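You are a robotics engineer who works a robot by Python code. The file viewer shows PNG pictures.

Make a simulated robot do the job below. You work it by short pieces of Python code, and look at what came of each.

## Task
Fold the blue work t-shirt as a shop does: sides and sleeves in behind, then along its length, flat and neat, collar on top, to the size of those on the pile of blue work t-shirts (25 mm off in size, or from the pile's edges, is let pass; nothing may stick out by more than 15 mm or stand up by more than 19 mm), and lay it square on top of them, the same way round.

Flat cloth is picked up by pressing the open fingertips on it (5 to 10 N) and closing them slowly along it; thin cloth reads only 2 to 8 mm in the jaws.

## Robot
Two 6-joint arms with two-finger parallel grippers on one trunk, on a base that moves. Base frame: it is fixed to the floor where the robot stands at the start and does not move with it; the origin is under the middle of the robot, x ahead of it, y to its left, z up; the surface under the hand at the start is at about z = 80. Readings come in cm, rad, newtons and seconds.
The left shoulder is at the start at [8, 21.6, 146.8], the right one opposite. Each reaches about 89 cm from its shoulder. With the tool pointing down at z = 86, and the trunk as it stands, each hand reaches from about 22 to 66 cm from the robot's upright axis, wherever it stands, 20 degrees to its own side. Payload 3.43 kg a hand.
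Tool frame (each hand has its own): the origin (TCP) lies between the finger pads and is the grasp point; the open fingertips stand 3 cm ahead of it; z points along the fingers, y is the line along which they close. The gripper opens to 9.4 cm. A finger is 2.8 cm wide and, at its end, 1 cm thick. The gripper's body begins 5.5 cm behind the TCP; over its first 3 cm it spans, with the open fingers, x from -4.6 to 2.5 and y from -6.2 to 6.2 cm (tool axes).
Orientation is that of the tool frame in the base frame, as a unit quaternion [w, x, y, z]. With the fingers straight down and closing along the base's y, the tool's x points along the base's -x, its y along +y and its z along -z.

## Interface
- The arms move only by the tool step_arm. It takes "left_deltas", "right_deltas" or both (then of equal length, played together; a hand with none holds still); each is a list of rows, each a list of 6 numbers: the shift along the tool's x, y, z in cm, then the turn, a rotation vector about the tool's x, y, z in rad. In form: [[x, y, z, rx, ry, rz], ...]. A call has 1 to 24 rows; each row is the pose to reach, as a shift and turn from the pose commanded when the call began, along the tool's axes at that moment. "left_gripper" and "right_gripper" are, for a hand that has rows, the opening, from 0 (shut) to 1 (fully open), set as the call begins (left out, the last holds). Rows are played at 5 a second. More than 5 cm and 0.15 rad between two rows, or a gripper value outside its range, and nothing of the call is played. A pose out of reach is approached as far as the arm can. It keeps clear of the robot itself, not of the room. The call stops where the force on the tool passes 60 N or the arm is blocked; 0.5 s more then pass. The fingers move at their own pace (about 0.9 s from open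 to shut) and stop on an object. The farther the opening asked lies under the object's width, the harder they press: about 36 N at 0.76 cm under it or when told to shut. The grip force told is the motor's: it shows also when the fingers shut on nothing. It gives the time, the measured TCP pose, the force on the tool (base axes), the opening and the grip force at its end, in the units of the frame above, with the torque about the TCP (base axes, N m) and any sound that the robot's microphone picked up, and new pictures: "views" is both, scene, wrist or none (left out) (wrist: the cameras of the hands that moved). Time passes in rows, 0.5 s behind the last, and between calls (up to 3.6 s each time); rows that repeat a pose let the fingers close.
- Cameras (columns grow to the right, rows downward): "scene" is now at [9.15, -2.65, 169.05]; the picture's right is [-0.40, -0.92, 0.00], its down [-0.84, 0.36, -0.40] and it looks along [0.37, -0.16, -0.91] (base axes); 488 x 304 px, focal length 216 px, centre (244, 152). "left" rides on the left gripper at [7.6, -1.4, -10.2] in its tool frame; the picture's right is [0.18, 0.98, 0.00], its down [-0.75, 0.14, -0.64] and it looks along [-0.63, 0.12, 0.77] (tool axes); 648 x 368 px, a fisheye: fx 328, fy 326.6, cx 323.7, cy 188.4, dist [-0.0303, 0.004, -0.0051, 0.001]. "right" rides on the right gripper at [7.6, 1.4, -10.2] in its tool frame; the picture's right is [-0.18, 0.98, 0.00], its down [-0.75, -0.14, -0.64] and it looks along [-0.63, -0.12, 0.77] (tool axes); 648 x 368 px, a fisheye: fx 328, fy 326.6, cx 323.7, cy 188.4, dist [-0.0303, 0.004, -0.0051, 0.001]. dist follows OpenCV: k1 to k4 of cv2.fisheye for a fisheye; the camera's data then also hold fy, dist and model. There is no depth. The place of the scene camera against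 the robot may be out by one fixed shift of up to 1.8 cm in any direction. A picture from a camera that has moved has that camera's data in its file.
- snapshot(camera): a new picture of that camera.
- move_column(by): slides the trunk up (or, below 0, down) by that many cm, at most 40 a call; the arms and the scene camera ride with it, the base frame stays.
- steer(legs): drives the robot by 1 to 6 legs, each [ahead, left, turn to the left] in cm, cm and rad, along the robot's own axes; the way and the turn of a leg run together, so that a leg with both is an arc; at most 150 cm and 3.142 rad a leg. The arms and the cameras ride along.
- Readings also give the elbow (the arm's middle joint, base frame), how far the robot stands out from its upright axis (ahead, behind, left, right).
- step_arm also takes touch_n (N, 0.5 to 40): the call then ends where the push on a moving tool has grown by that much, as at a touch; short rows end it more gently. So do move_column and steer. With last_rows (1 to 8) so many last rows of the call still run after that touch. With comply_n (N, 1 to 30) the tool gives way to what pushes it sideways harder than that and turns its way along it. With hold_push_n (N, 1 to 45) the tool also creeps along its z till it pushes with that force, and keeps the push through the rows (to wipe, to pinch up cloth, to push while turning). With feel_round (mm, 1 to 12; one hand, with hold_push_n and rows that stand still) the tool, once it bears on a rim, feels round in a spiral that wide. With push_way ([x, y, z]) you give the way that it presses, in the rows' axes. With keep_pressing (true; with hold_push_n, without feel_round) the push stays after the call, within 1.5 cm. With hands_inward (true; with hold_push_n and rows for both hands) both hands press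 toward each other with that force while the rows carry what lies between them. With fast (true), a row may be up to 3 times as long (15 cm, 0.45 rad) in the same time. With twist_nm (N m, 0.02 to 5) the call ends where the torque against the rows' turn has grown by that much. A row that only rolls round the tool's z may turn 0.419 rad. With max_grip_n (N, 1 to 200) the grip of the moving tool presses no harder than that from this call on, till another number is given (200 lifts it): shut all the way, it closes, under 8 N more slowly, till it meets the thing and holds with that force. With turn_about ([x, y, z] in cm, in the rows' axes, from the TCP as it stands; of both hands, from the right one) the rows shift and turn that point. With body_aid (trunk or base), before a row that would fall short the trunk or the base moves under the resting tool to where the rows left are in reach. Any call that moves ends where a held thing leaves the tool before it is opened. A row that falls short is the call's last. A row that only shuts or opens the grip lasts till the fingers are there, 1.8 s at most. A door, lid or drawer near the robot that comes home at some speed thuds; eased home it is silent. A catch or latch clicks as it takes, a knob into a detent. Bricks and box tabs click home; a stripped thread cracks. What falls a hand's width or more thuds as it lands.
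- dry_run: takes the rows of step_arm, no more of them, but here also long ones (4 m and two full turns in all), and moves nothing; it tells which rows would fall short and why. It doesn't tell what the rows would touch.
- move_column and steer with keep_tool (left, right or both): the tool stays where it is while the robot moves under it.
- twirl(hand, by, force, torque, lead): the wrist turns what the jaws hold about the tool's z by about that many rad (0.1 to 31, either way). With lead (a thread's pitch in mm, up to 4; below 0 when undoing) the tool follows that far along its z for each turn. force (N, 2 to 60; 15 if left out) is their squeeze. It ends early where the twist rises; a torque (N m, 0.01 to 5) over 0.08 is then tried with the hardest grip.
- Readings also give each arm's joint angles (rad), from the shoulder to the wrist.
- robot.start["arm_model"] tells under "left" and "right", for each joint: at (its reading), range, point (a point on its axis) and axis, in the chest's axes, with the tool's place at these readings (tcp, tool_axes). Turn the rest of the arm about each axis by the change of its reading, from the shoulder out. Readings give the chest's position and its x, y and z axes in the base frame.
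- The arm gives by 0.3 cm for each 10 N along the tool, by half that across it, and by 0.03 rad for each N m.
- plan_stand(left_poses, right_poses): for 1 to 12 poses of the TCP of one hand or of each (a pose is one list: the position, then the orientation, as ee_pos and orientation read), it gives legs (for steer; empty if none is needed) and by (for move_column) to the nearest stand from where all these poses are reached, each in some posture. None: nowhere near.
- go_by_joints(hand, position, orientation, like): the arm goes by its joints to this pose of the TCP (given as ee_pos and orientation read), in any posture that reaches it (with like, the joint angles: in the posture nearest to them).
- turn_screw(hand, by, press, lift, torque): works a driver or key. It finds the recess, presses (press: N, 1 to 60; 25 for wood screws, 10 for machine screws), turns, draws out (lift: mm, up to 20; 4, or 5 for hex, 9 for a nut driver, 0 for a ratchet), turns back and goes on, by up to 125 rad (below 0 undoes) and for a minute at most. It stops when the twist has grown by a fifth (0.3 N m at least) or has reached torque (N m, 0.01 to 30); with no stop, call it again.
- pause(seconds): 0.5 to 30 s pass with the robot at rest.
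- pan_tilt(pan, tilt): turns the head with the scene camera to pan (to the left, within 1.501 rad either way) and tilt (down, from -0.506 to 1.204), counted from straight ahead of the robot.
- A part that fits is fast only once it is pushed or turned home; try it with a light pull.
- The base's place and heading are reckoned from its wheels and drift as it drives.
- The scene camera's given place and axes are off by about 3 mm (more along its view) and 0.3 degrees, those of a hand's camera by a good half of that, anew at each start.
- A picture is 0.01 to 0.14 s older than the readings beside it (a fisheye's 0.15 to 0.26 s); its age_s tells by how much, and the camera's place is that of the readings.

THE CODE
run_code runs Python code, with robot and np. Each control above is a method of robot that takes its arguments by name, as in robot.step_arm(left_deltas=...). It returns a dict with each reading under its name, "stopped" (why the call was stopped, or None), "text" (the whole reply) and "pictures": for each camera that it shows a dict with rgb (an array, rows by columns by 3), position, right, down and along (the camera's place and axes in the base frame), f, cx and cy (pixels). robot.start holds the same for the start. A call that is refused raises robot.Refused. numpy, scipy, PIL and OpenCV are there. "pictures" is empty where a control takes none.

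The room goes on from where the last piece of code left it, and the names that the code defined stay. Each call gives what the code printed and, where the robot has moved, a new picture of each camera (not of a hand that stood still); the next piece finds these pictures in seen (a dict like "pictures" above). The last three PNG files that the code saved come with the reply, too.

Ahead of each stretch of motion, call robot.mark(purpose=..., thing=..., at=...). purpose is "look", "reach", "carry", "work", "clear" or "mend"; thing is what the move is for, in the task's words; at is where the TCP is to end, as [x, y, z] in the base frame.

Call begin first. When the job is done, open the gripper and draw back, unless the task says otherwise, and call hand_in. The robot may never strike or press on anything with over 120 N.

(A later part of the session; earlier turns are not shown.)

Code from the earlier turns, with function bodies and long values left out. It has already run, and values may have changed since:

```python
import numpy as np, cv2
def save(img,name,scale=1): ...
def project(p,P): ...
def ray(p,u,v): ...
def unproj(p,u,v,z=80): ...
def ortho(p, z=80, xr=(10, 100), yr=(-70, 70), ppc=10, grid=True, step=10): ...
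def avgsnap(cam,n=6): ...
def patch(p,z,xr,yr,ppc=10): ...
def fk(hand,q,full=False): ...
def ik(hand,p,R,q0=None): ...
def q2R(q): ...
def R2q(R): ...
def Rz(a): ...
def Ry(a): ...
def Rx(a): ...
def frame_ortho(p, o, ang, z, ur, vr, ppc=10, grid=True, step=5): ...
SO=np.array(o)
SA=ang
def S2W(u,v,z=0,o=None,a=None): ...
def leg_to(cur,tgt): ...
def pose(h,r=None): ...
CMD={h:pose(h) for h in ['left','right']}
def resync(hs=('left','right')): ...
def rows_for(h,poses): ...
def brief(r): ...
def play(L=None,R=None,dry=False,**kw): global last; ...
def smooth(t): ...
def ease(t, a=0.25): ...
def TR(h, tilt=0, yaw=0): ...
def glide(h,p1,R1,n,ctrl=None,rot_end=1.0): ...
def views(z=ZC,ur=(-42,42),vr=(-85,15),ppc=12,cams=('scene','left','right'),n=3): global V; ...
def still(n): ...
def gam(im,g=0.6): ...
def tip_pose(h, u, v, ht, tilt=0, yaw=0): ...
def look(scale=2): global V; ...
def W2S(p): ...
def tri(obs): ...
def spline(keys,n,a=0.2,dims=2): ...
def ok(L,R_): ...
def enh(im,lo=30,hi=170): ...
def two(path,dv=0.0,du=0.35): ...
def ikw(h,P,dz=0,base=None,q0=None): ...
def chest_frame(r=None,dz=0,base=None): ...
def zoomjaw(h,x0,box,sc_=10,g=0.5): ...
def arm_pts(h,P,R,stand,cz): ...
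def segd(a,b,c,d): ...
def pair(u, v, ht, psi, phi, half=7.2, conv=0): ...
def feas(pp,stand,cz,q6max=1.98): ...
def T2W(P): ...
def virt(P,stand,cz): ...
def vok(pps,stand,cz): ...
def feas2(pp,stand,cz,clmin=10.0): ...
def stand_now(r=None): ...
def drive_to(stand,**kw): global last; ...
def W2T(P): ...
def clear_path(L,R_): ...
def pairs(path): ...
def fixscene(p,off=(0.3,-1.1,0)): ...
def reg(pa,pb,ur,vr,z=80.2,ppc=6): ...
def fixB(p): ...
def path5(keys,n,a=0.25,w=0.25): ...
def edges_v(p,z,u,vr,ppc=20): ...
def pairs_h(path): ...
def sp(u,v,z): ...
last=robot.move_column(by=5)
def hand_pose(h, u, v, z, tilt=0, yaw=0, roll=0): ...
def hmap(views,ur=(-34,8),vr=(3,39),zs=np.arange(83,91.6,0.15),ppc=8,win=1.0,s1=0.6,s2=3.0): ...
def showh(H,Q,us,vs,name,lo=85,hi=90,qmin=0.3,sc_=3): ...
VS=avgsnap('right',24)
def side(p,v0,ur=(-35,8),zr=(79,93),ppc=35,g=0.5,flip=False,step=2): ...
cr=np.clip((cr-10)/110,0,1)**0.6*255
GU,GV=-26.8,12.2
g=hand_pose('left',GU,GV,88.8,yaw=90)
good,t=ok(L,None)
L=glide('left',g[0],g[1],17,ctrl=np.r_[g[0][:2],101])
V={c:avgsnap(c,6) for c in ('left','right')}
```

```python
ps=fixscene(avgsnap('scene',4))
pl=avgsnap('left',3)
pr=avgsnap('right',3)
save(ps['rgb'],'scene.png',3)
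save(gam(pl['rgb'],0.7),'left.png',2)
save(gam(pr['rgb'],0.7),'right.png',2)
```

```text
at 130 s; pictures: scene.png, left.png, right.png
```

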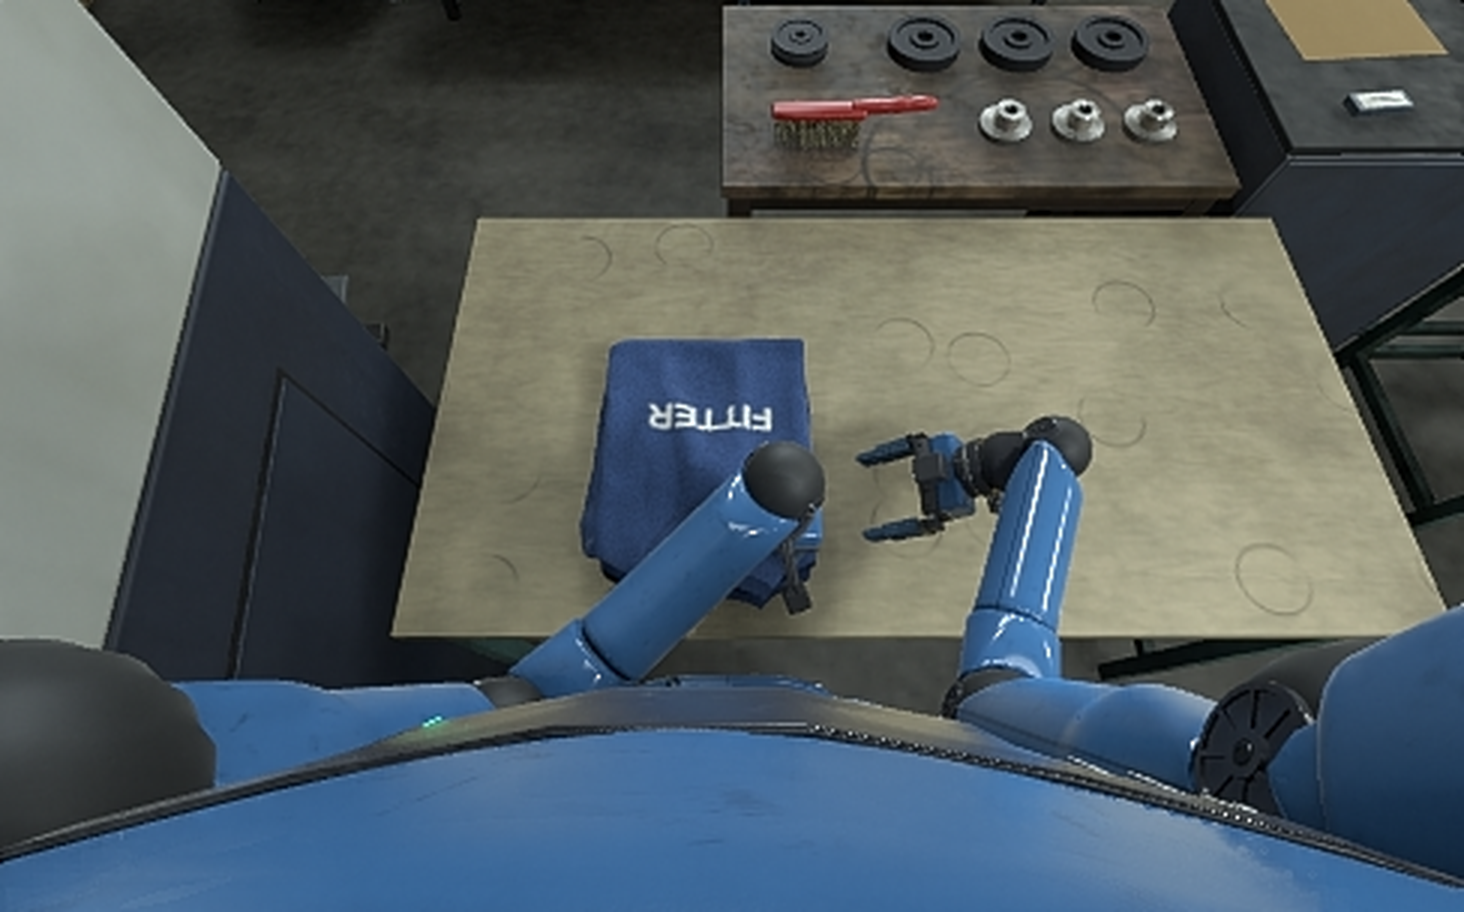

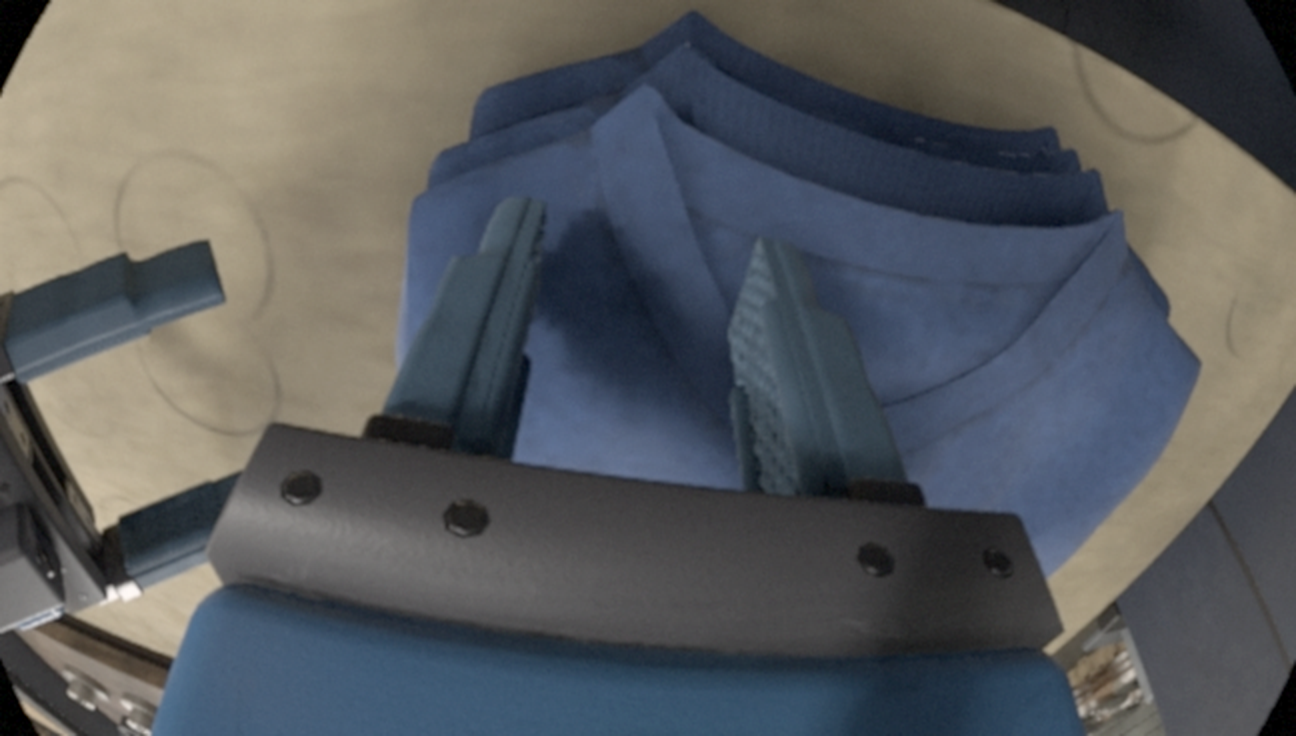

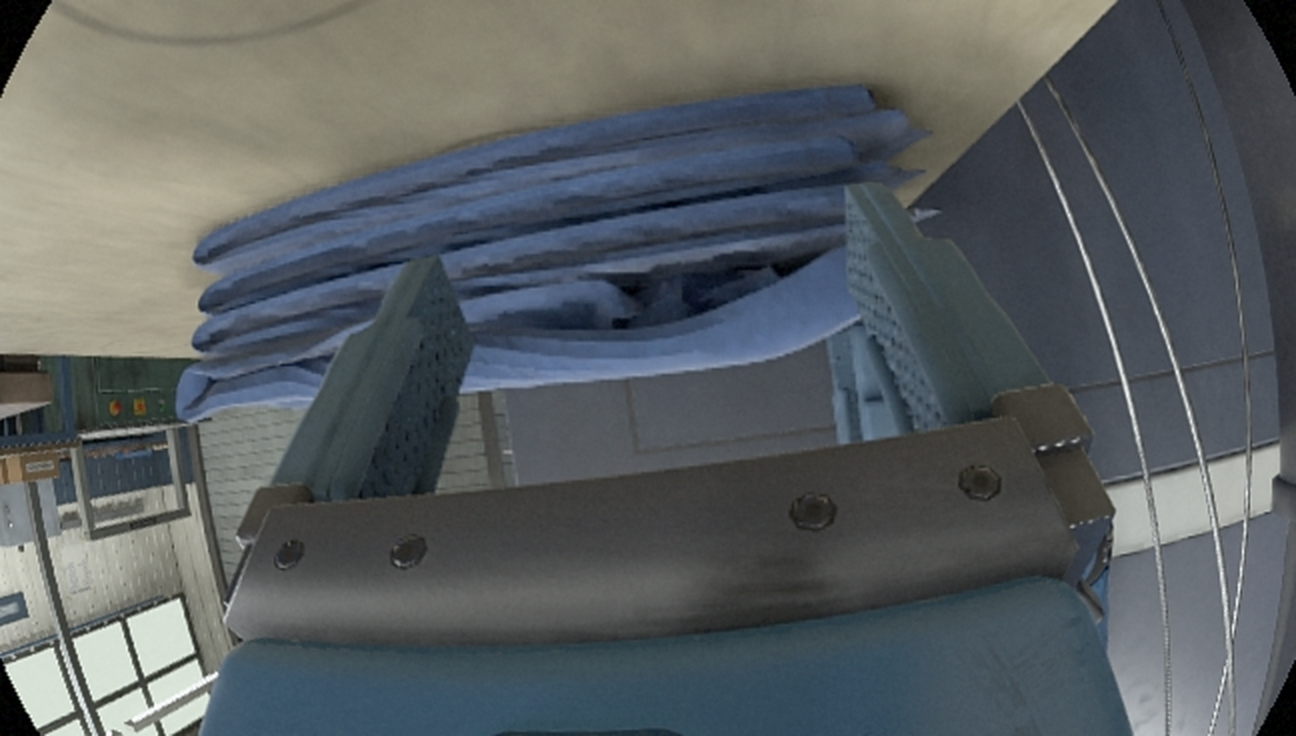

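```python
p,R=hand_pose('left',GU,GV,87.0,yaw=90)
robot.mark(purpose='mend',thing='blue work t-shirt (right shoulder, to free the buckled hem corner)',at=[float(x) for x in p])
r=play(glide('left',p,R,3),None)
r=play([CMD['left']]*5,None,hold_push_n=5.5)
print(r['text'][:900])
pr=avgsnap('right',3)
save(side(pr,6.3,zr=(79,95)),'side.png')
```

```text
t 131.1 stopped None
  left uvz [-26.78  12.13  89.99] F [-0.5 -1.2  2. ] w 4.67 g 0.1 q [-0.838, 0.024, 0.0, 1.714, -0.002, -1.74, 0.841]
  right uvz [-19.02  -2.79  89.19] F [-1.5 -2.8 -0.3] w 9.4 g 0.0 q [0.424, 0.01, 0.0, 1.475, 0.808, -1.834, -1.918]
  chest [14.81, 39.39, 144.97]
t 132.5 stopped None
  left uvz [-26.74  12.13  89.59] F [-0.6 -1.   1. ] w 4.67 g 0.2 q [-0.838, 0.024, 0.0, 1.702, -0.002, -1.728, 0.84]
  right uvz [-19.02  -2.79  89.19] F [-1.6 -2.8 -0.3] w 9.4 g 0.1 q [0.424, 0.01, 0.0, 1.475, 0.808, -1.834, -1.918]
  chest [14.81, 39.39, 144.97]
time: 132.5
left_ee_pos: [45.94, 28.65, 89.59]
left_orientation: [0.0, 0.08, 0.997, 0.002]
left_ft_force: [-0.8, -0.9, 1.0]
left_mean force: [-1.25, -0.58, 1.73]
left_wrist_torque: [0.1, -0.04, 0.23]
left_width: 4.67
left_gripper_force: 0.2
left_joint angles: [-0.838, 0.024, 0.0, 1.702, -0.002, -1.728, 0.84]
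left_elbow: [28.7, 55.5, 108.9]
right_ee_pos: [51.18, 12.69, 89.19]
right_orientation: [0.322, -0.586, 0.691, 0.274]
right_ft_force: [-2.0, -2.5, -0.3]
right_mean force: [-1.97, -2.54, -0.27]
right_wrist_torque: [0.37, -0.2, -0.18]
right_width: 9.4
right_gripper_force: 0.1
right_joint angles: [0.424, 0.01, 0.0, 1.475, 0.808, -1.834, -1.918]
right_elbow: [22.6, 14.6, 108.8]
left joints allow a turn about the tool's z of: [3.84, -2.094]
trunk travel left (down, up): [-78.2, 5.8]
robot x, y, heading: [14.83, 39.6, -0.162]
stands out: [46.0, 38.0, 34.0, 42.0]
chest position: [14.81, 39.3
at 133 s; pictures: scene, left, side.png
```

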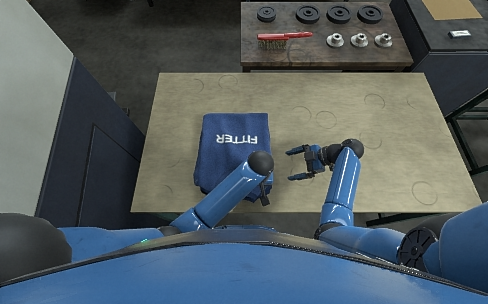

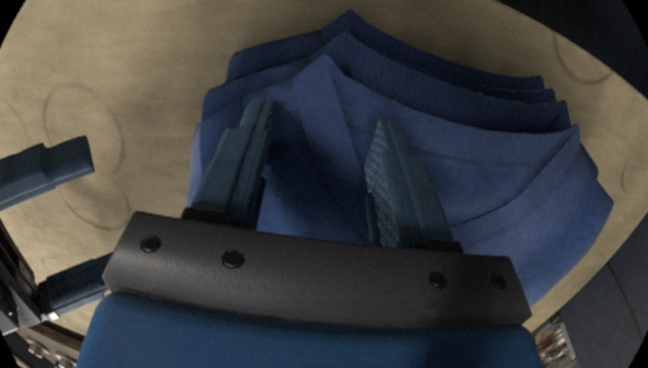

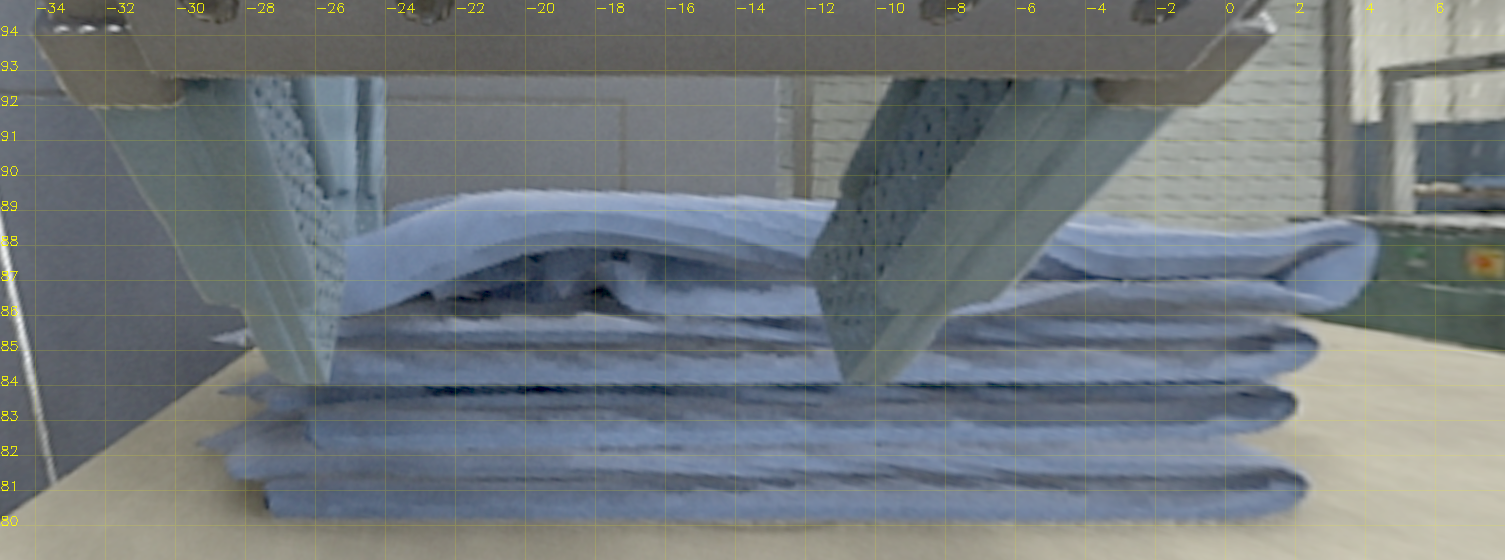

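```python
print(last['text'][850:])
print(W2S(CMD['left'][0]))
save(gam(avgsnap('left',3)['rgb'],0.7),'left.png',2)
```

```text
.0, 38.0, 34.0, 42.0]
chest position: [14.81, 39.39, 144.97]
chest axes: [[0.9866, -0.1629, -0.0001], [0.1629, 0.9866, 0.0001], [0.0001, -0.0001, 1.0]]
head pan, tilt: [-0.002, 1.148]
[-26.74342234  12.13027046  89.59      ]
at 133 s; pictures: left.png
```

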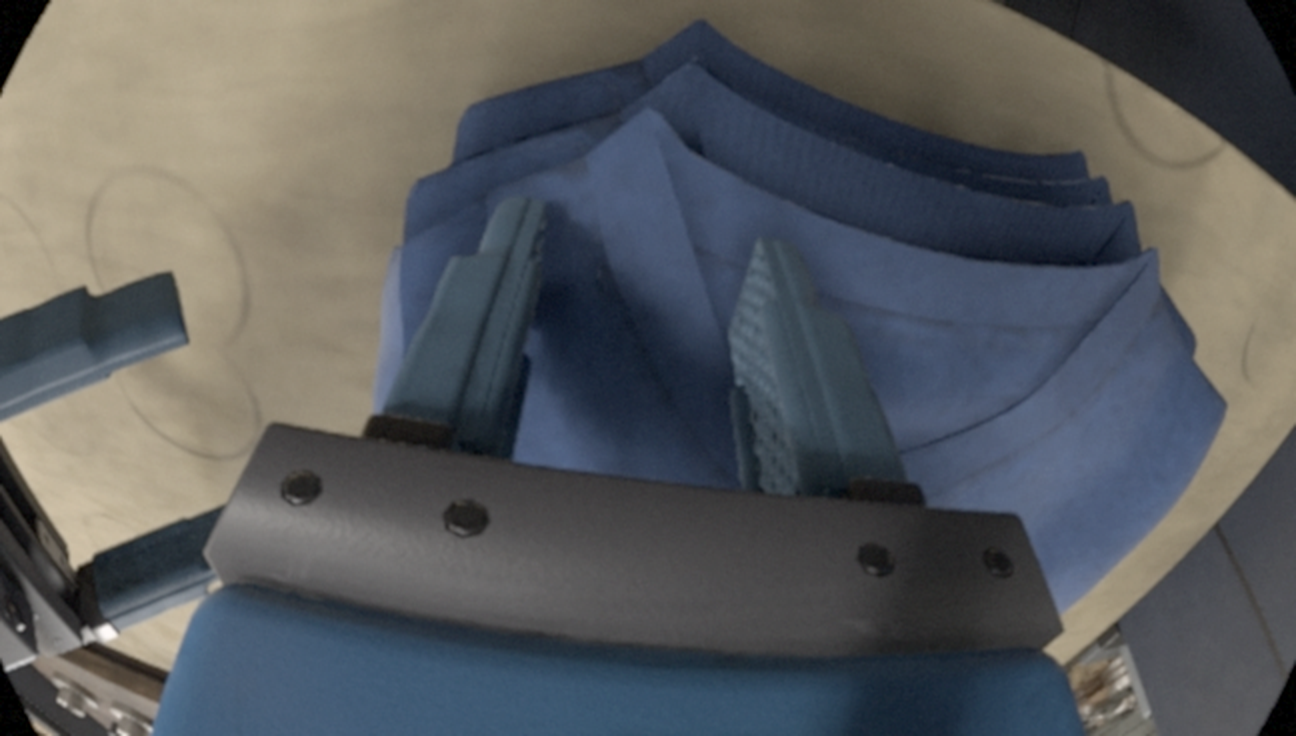

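```python
r=play([CMD['left']]*5,None,hold_push_n=7)
print(r.get('left_mean force'))
```

```text
t 133.7 stopped None
  left uvz [-26.75  12.13  89.22] F [-0.7 -0.2  6.3] w 4.67 g 0.2 q [-0.836, 0.023, 0.0, 1.693, 0.0, -1.712, 0.838]
  right uvz [-19.05  -2.79  89.2 ] F [-1.6 -2.9 -0.2] w 9.4 g 0.0 q [0.424, 0.01, 0.0, 1.475, 0.808, -1.833, -1.918]
  chest [14.76, 39.4, 144.98]
[-0.58, -0.21, 3.3]
at 134 s; pictures: scene, left
```

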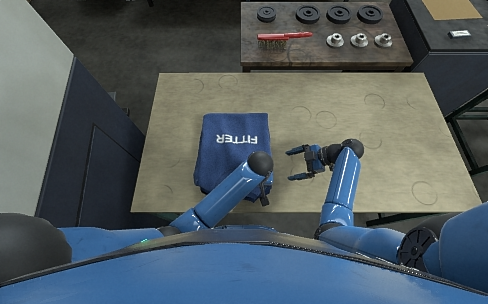

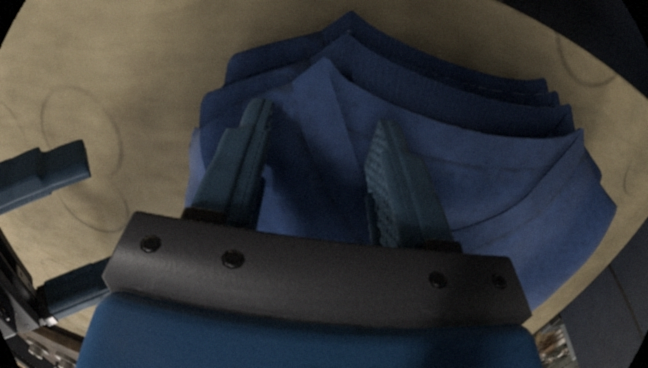

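```python
for g,n in ((0.32,2),(0.15,2),(0.0,3)):
    r=play([CMD['left']]*n,None,hold_push_n=6,left_gripper=g)
pr=avgsnap('right',3)
save(side(pr,6.3,zr=(79,95)),'side.png')
save(gam(avgsnap('left',3)['rgb'],0.7),'left.png',2)
```

```text
t 134.9 stopped None
  left uvz [-26.75  12.06  89.17] F [-0.3 -1.2  5.8] w 2.9 g 1.1 q [-0.834, 0.024, 0.0, 1.688, 0.003, -1.71, 0.836]
  right uvz [-19.07  -2.78  89.21] F [-1.5 -2.8 -0.3] w 9.4 g 0.1 q [0.424, 0.01, 0.0, 1.475, 0.808, -1.833, -1.918]
  chest [14.72, 39.4, 144.98]
t 136.1 stopped None
  left uvz [-26.73  12.05  89.18] F [ 0.4 -2.5  4.1] w 1.25 g 2.5 q [-0.834, 0.023, 0.0, 1.689, 0.002, -1.71, 0.838]
  right uvz [-19.06  -2.81  89.19] F [-1.5 -2.8 -0.3] w 9.4 g 0.2 q [0.424, 0.01, 0.0, 1.475, 0.808, -1.834, -1.918]
  chest [14.75, 39.35, 144.97]
t 141.6 stopped None
  left uvz [-26.78  12.15  89.19] F [-0.3  0.1  7.1] w 0.45 g 5.2 q [-0.838, 0.021, 0.0, 1.693, -0.002, -1.71, 0.84]
  right uvz [-19.04  -2.78  89.2 ] F [-1.5 -2.9 -0.3] w 9.4 g 0.1 q [0.424, 0.01, 0.0, 1.475, 0.808, -1.834, -1.918]
  chest [14.78, 39.41, 144.97]
at 142 s; pictures: scene, left, side.png, left.png
```

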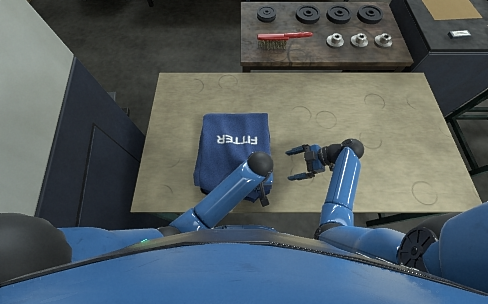

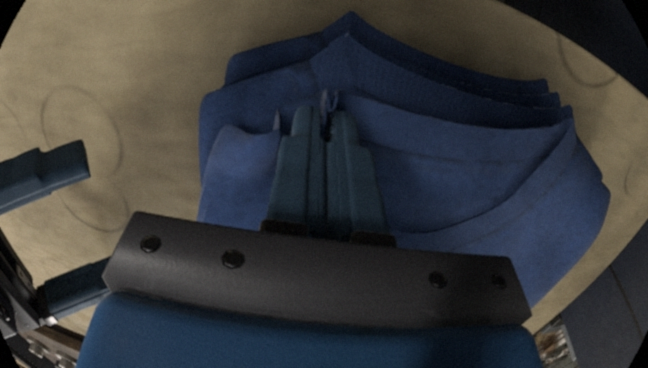

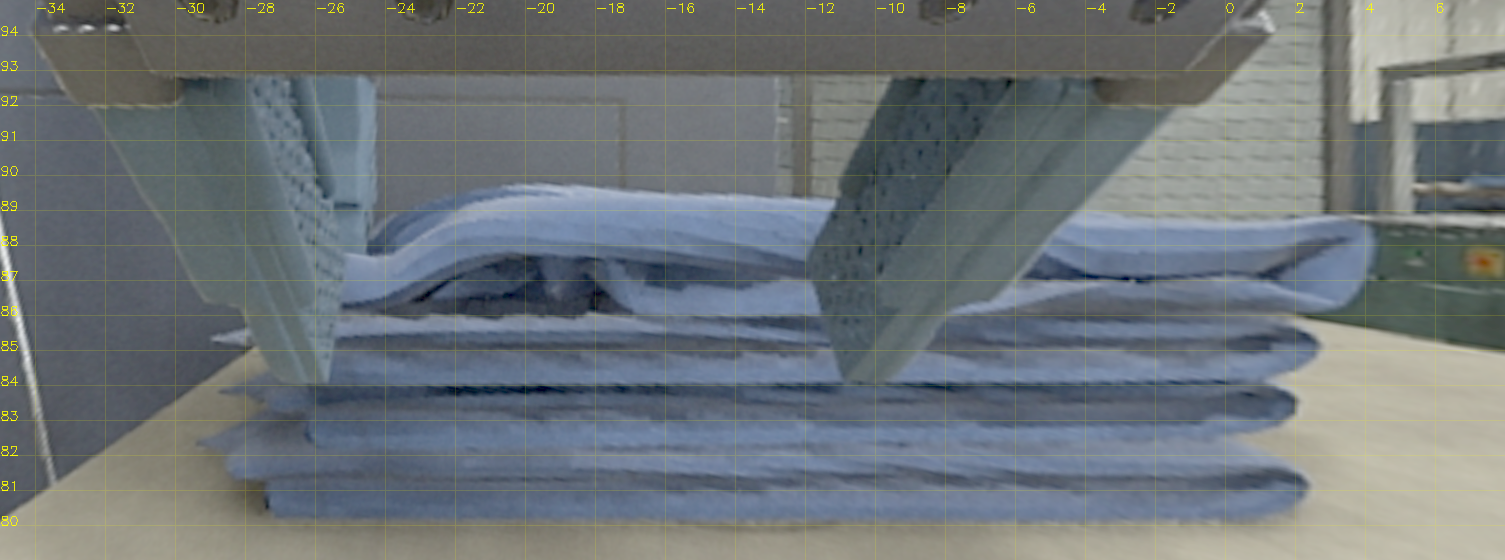

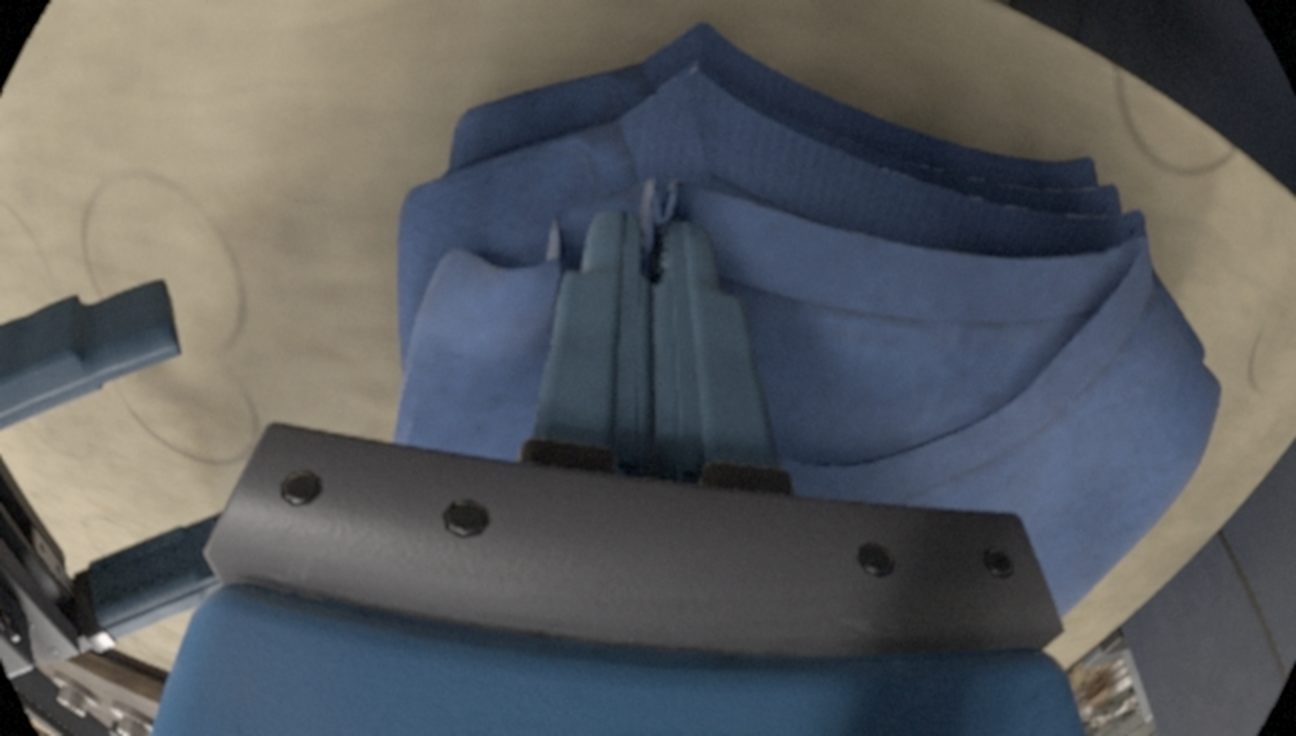

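```python
p,R=hand_pose('left',-17.2,18.8,98.3,yaw=90)
ctrl=hand_pose('left',-26.0,13.0,95.0,yaw=90)[0]
L=glide('left',p,R,10,ctrl=ctrl)
print(ok(L,None))
robot.mark(purpose='mend',thing='blue work t-shirt (peel the shoulder back)',at=[float(x) for x in p])
r=play(L,None,max_grip_n=15)
pr=avgsnap('right',3);ps=fixscene(avgsnap('scene',4))
save(side(pr,6.3,zr=(79,100),ppc=30),'side.png')
save(gam(avgsnap('left',3)['rgb'],0.7),'left.png',2)
save(gam(ps['rgb'][90:230,160:340],0.7),'scene.png',7)
```

```text
(False, 'left hand would fall short: row 8, 9, 10 (row 8: joint 5 at its end (1 is at the shoulder); short by 2.6 cm and 0.0 rad; the last pose is in reach with the trunk moved by 5.0 cm; with body_aid the robot looks for a place from which the rows are in reach)')
t 143.7 stopped None
  left uvz [-20.84  16.34  99.06] F [ 0.1 -0.2 -0.4] w 0.33 g 15.1 q [-0.646, 0.112, 0.0, 1.901, -0.002, -2.011, 0.648]
  right uvz [-19.04  -2.79  89.2 ] F [-0.6 -3.1 -0.3] w 9.4 g 0.0 q [0.424, 0.01, 0.0, 1.475, 0.808, -1.834, -1.918]
  chest [14.78, 39.39, 144.97]
at 144 s; pictures: scene, left, side.png, left.png, scene.png
```

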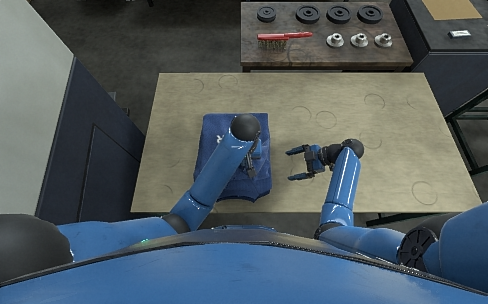

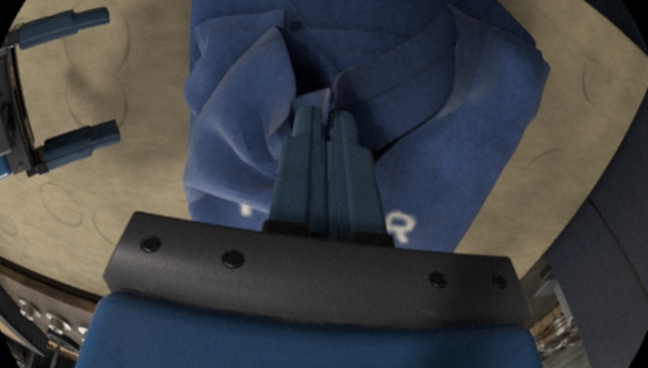

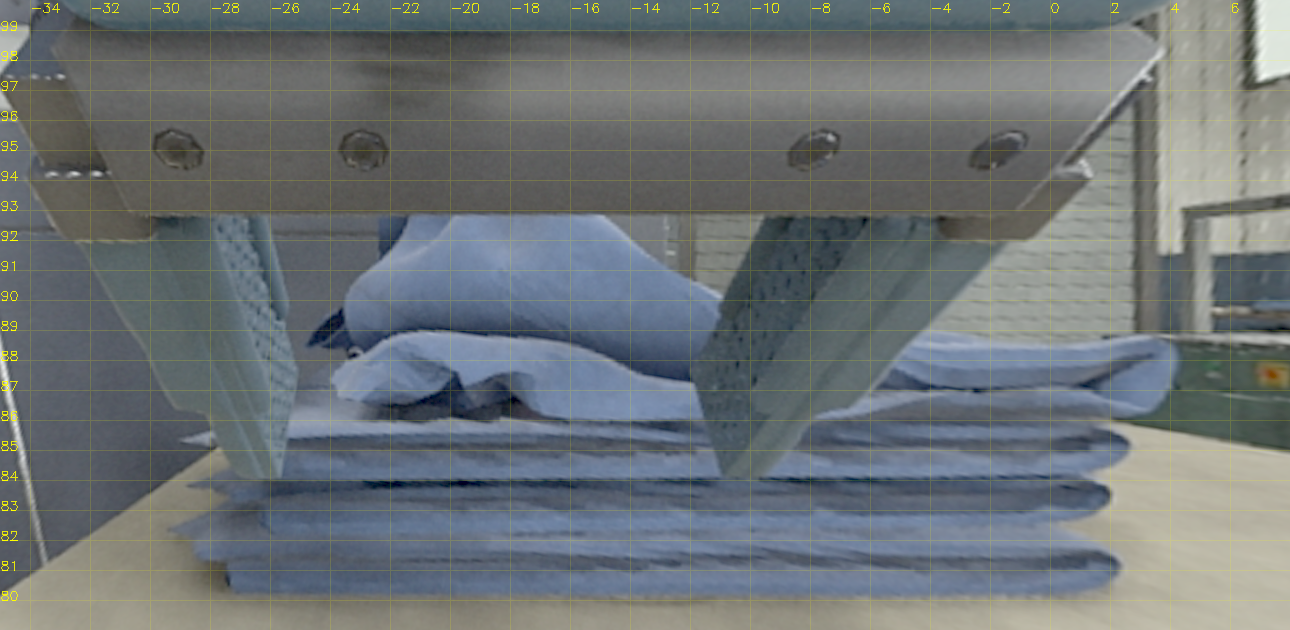

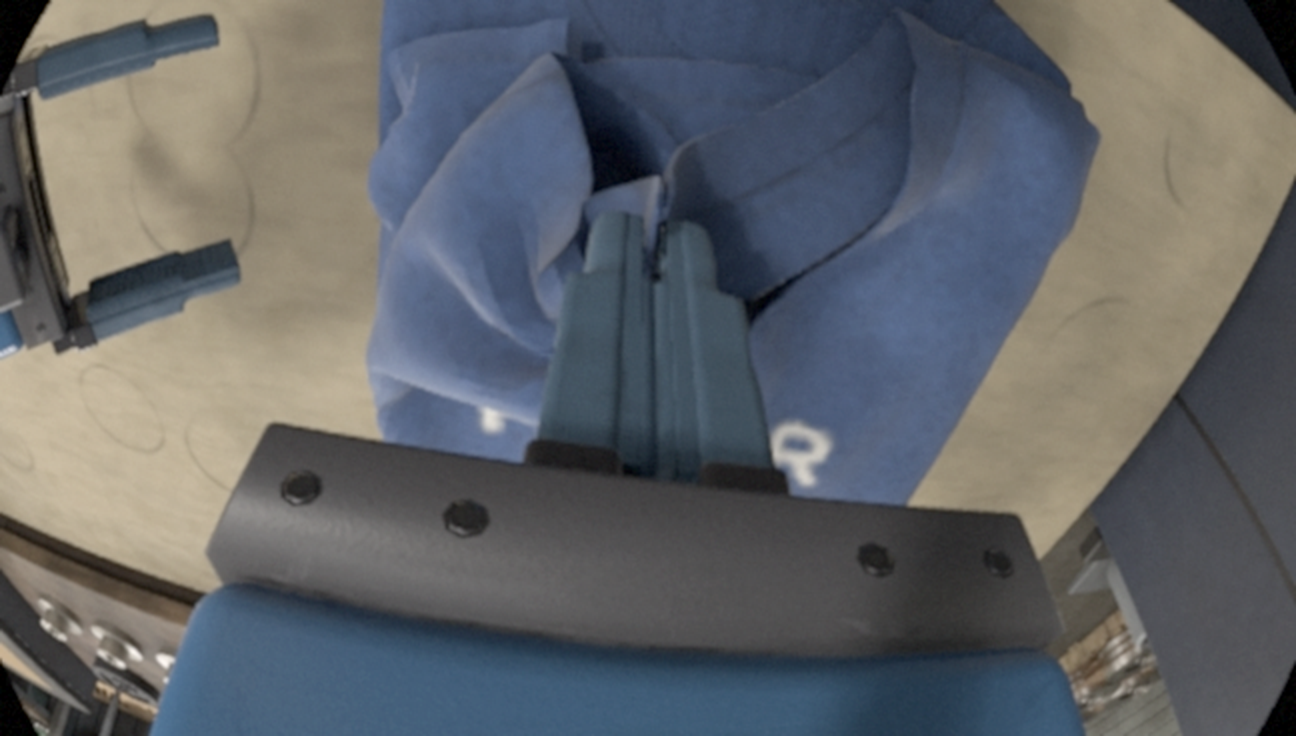

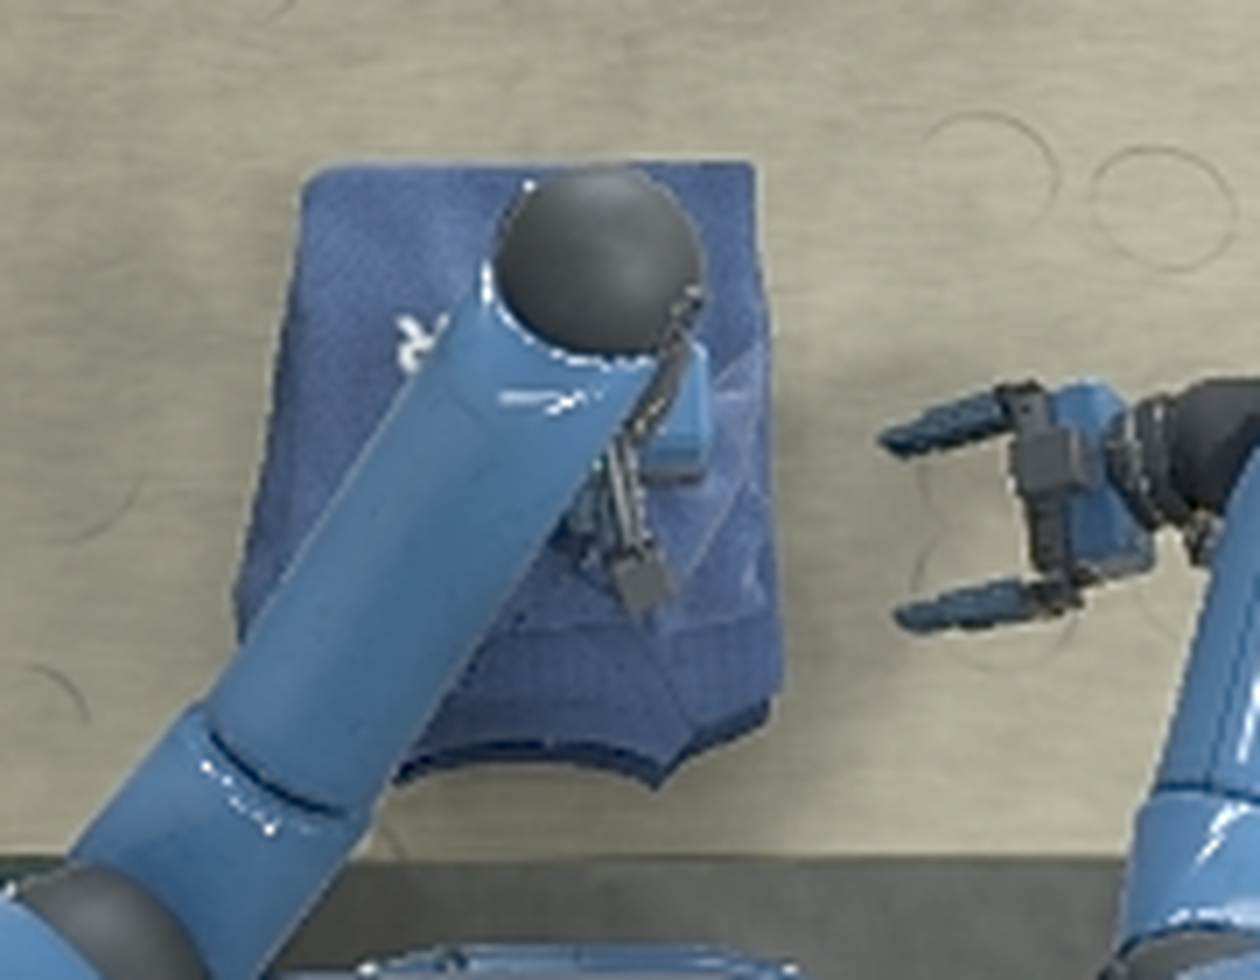

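```python
resync(['left'])
pl=avgsnap('left',6);ps=fixscene(avgsnap('scene',8));pr=avgsnap('right',6)
save(gam(frame_ortho(pl,SO,SA,87,(-33,-5),(0,40),ppc=30,step=2),0.7),'ol.png')
save(gam(frame_ortho(ps,SO,SA,87,(-35,8),(0,40),ppc=24,step=2),0.7),'os.png')
im=pl['rgb'][0:220,170:420]
save(np.clip(gam(im,0.8).astype(float)*1.5,0,255),'lcrop.png',5)
```

```text
at 144 s; pictures: ol.png, os.png, lcrop.png
```

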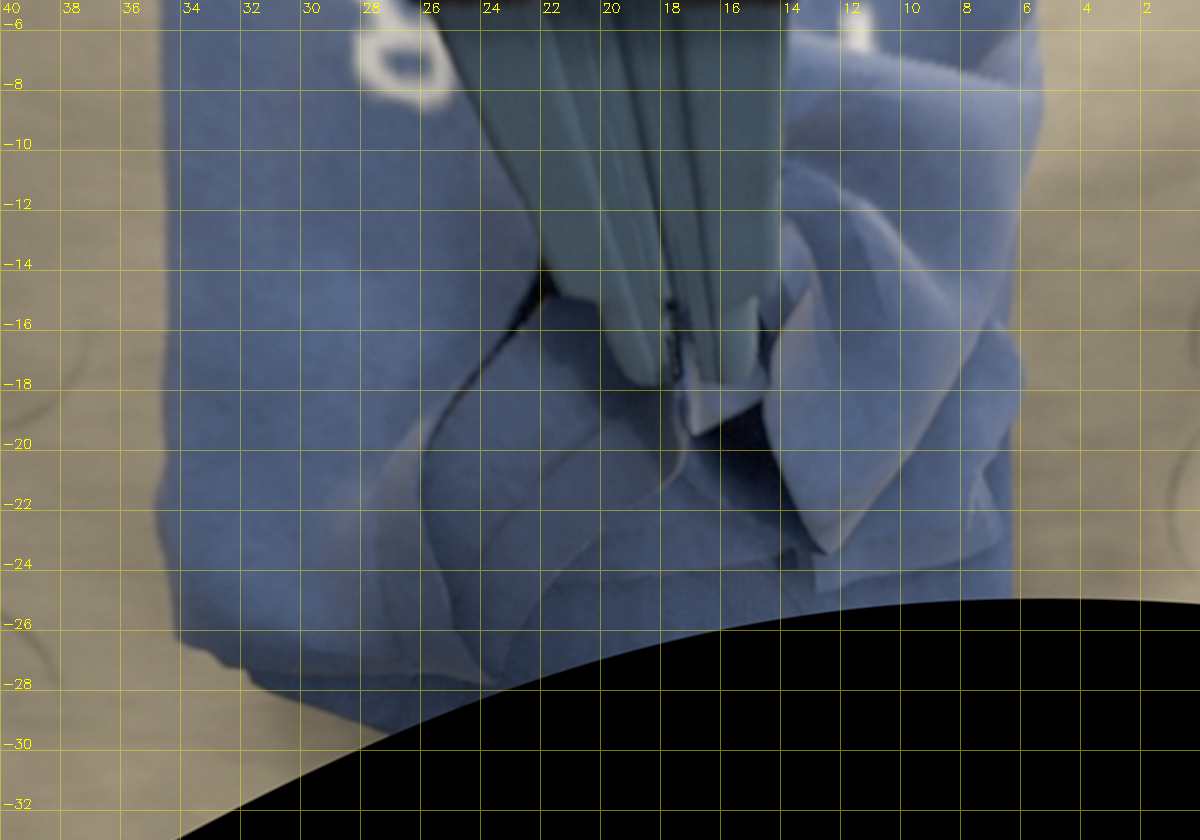

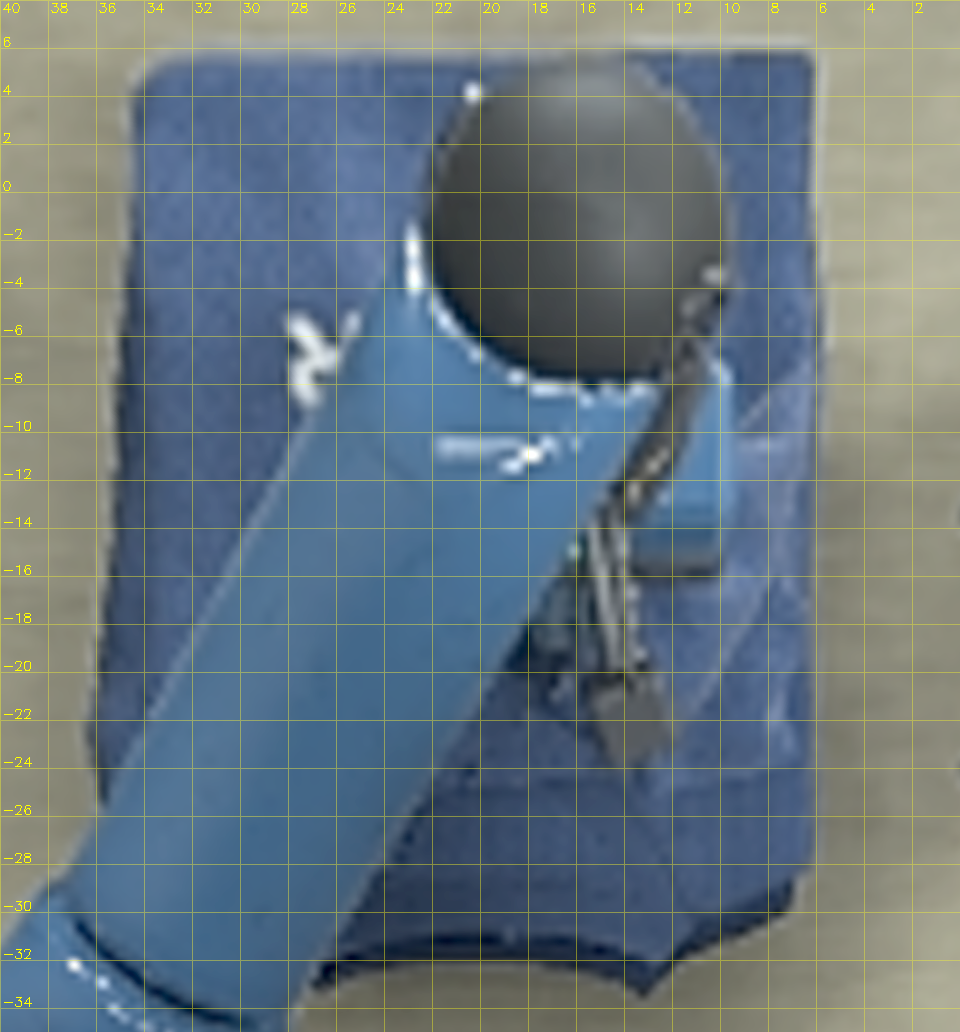

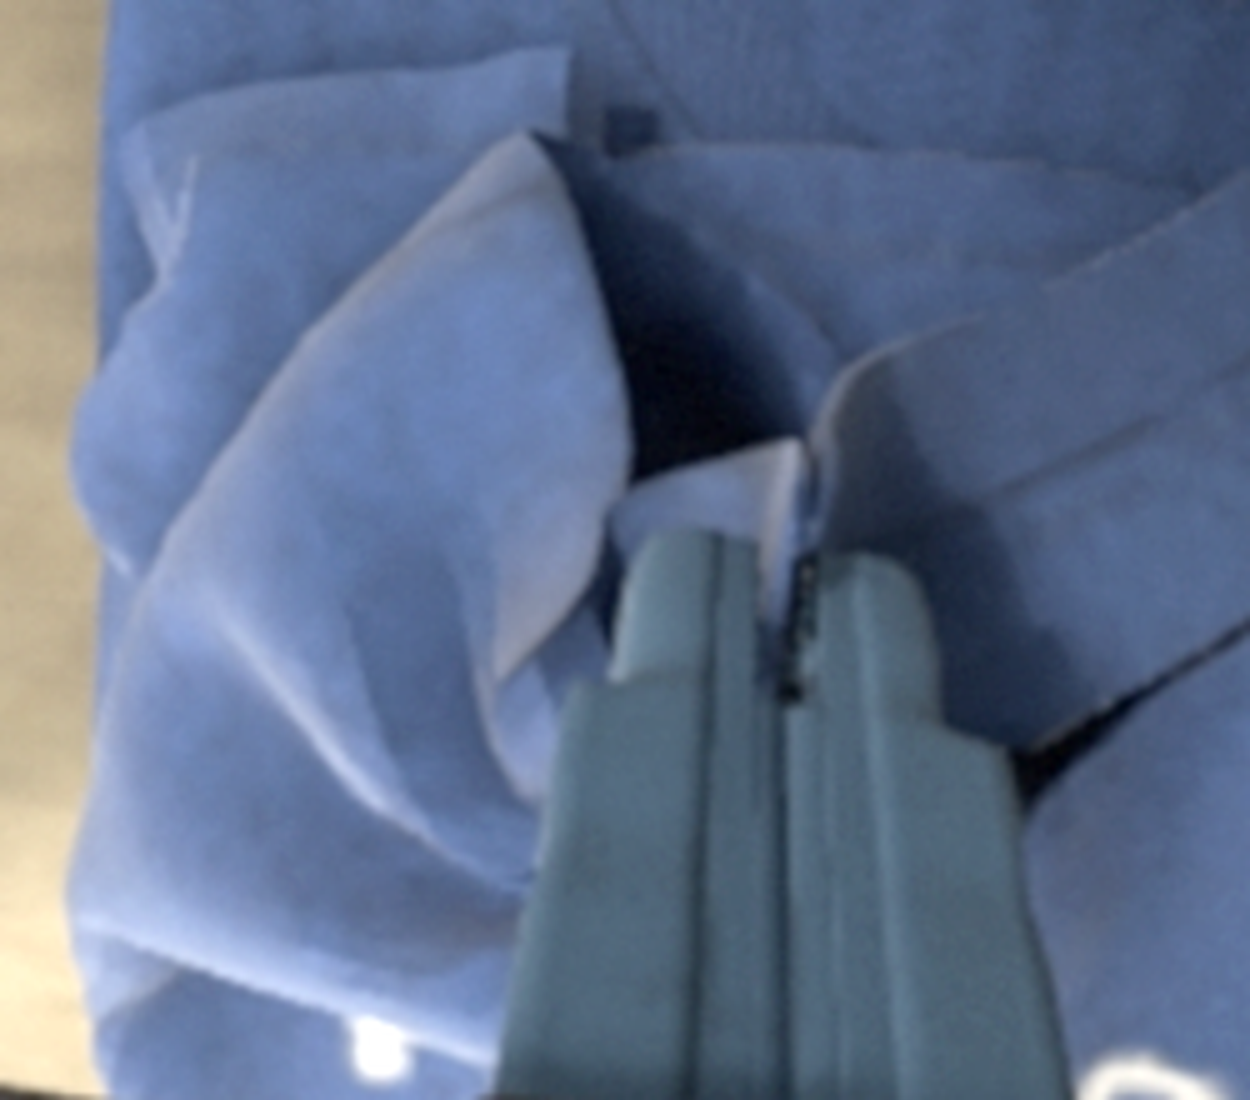

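```python
p0=robot.start['pictures']['scene']
q=dict(p0);q['position']=np.asarray(p0['position'])+np.array([0.3,-1.1,0])
save(gam(frame_ortho(q,SO,SA,80.6,(-45,45),(-75,45),ppc=11,step=5),0.7),'start.png')
im=pr['rgb'][110:200,210:440][::-1,::-1]
save(np.clip(gam(im,0.7).astype(float)*1.2,0,255),'rcrop.png',6)
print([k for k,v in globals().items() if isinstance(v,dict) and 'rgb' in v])
```

```text
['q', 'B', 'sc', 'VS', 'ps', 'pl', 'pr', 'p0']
at 144 s; pictures: start.png, rcrop.png
```

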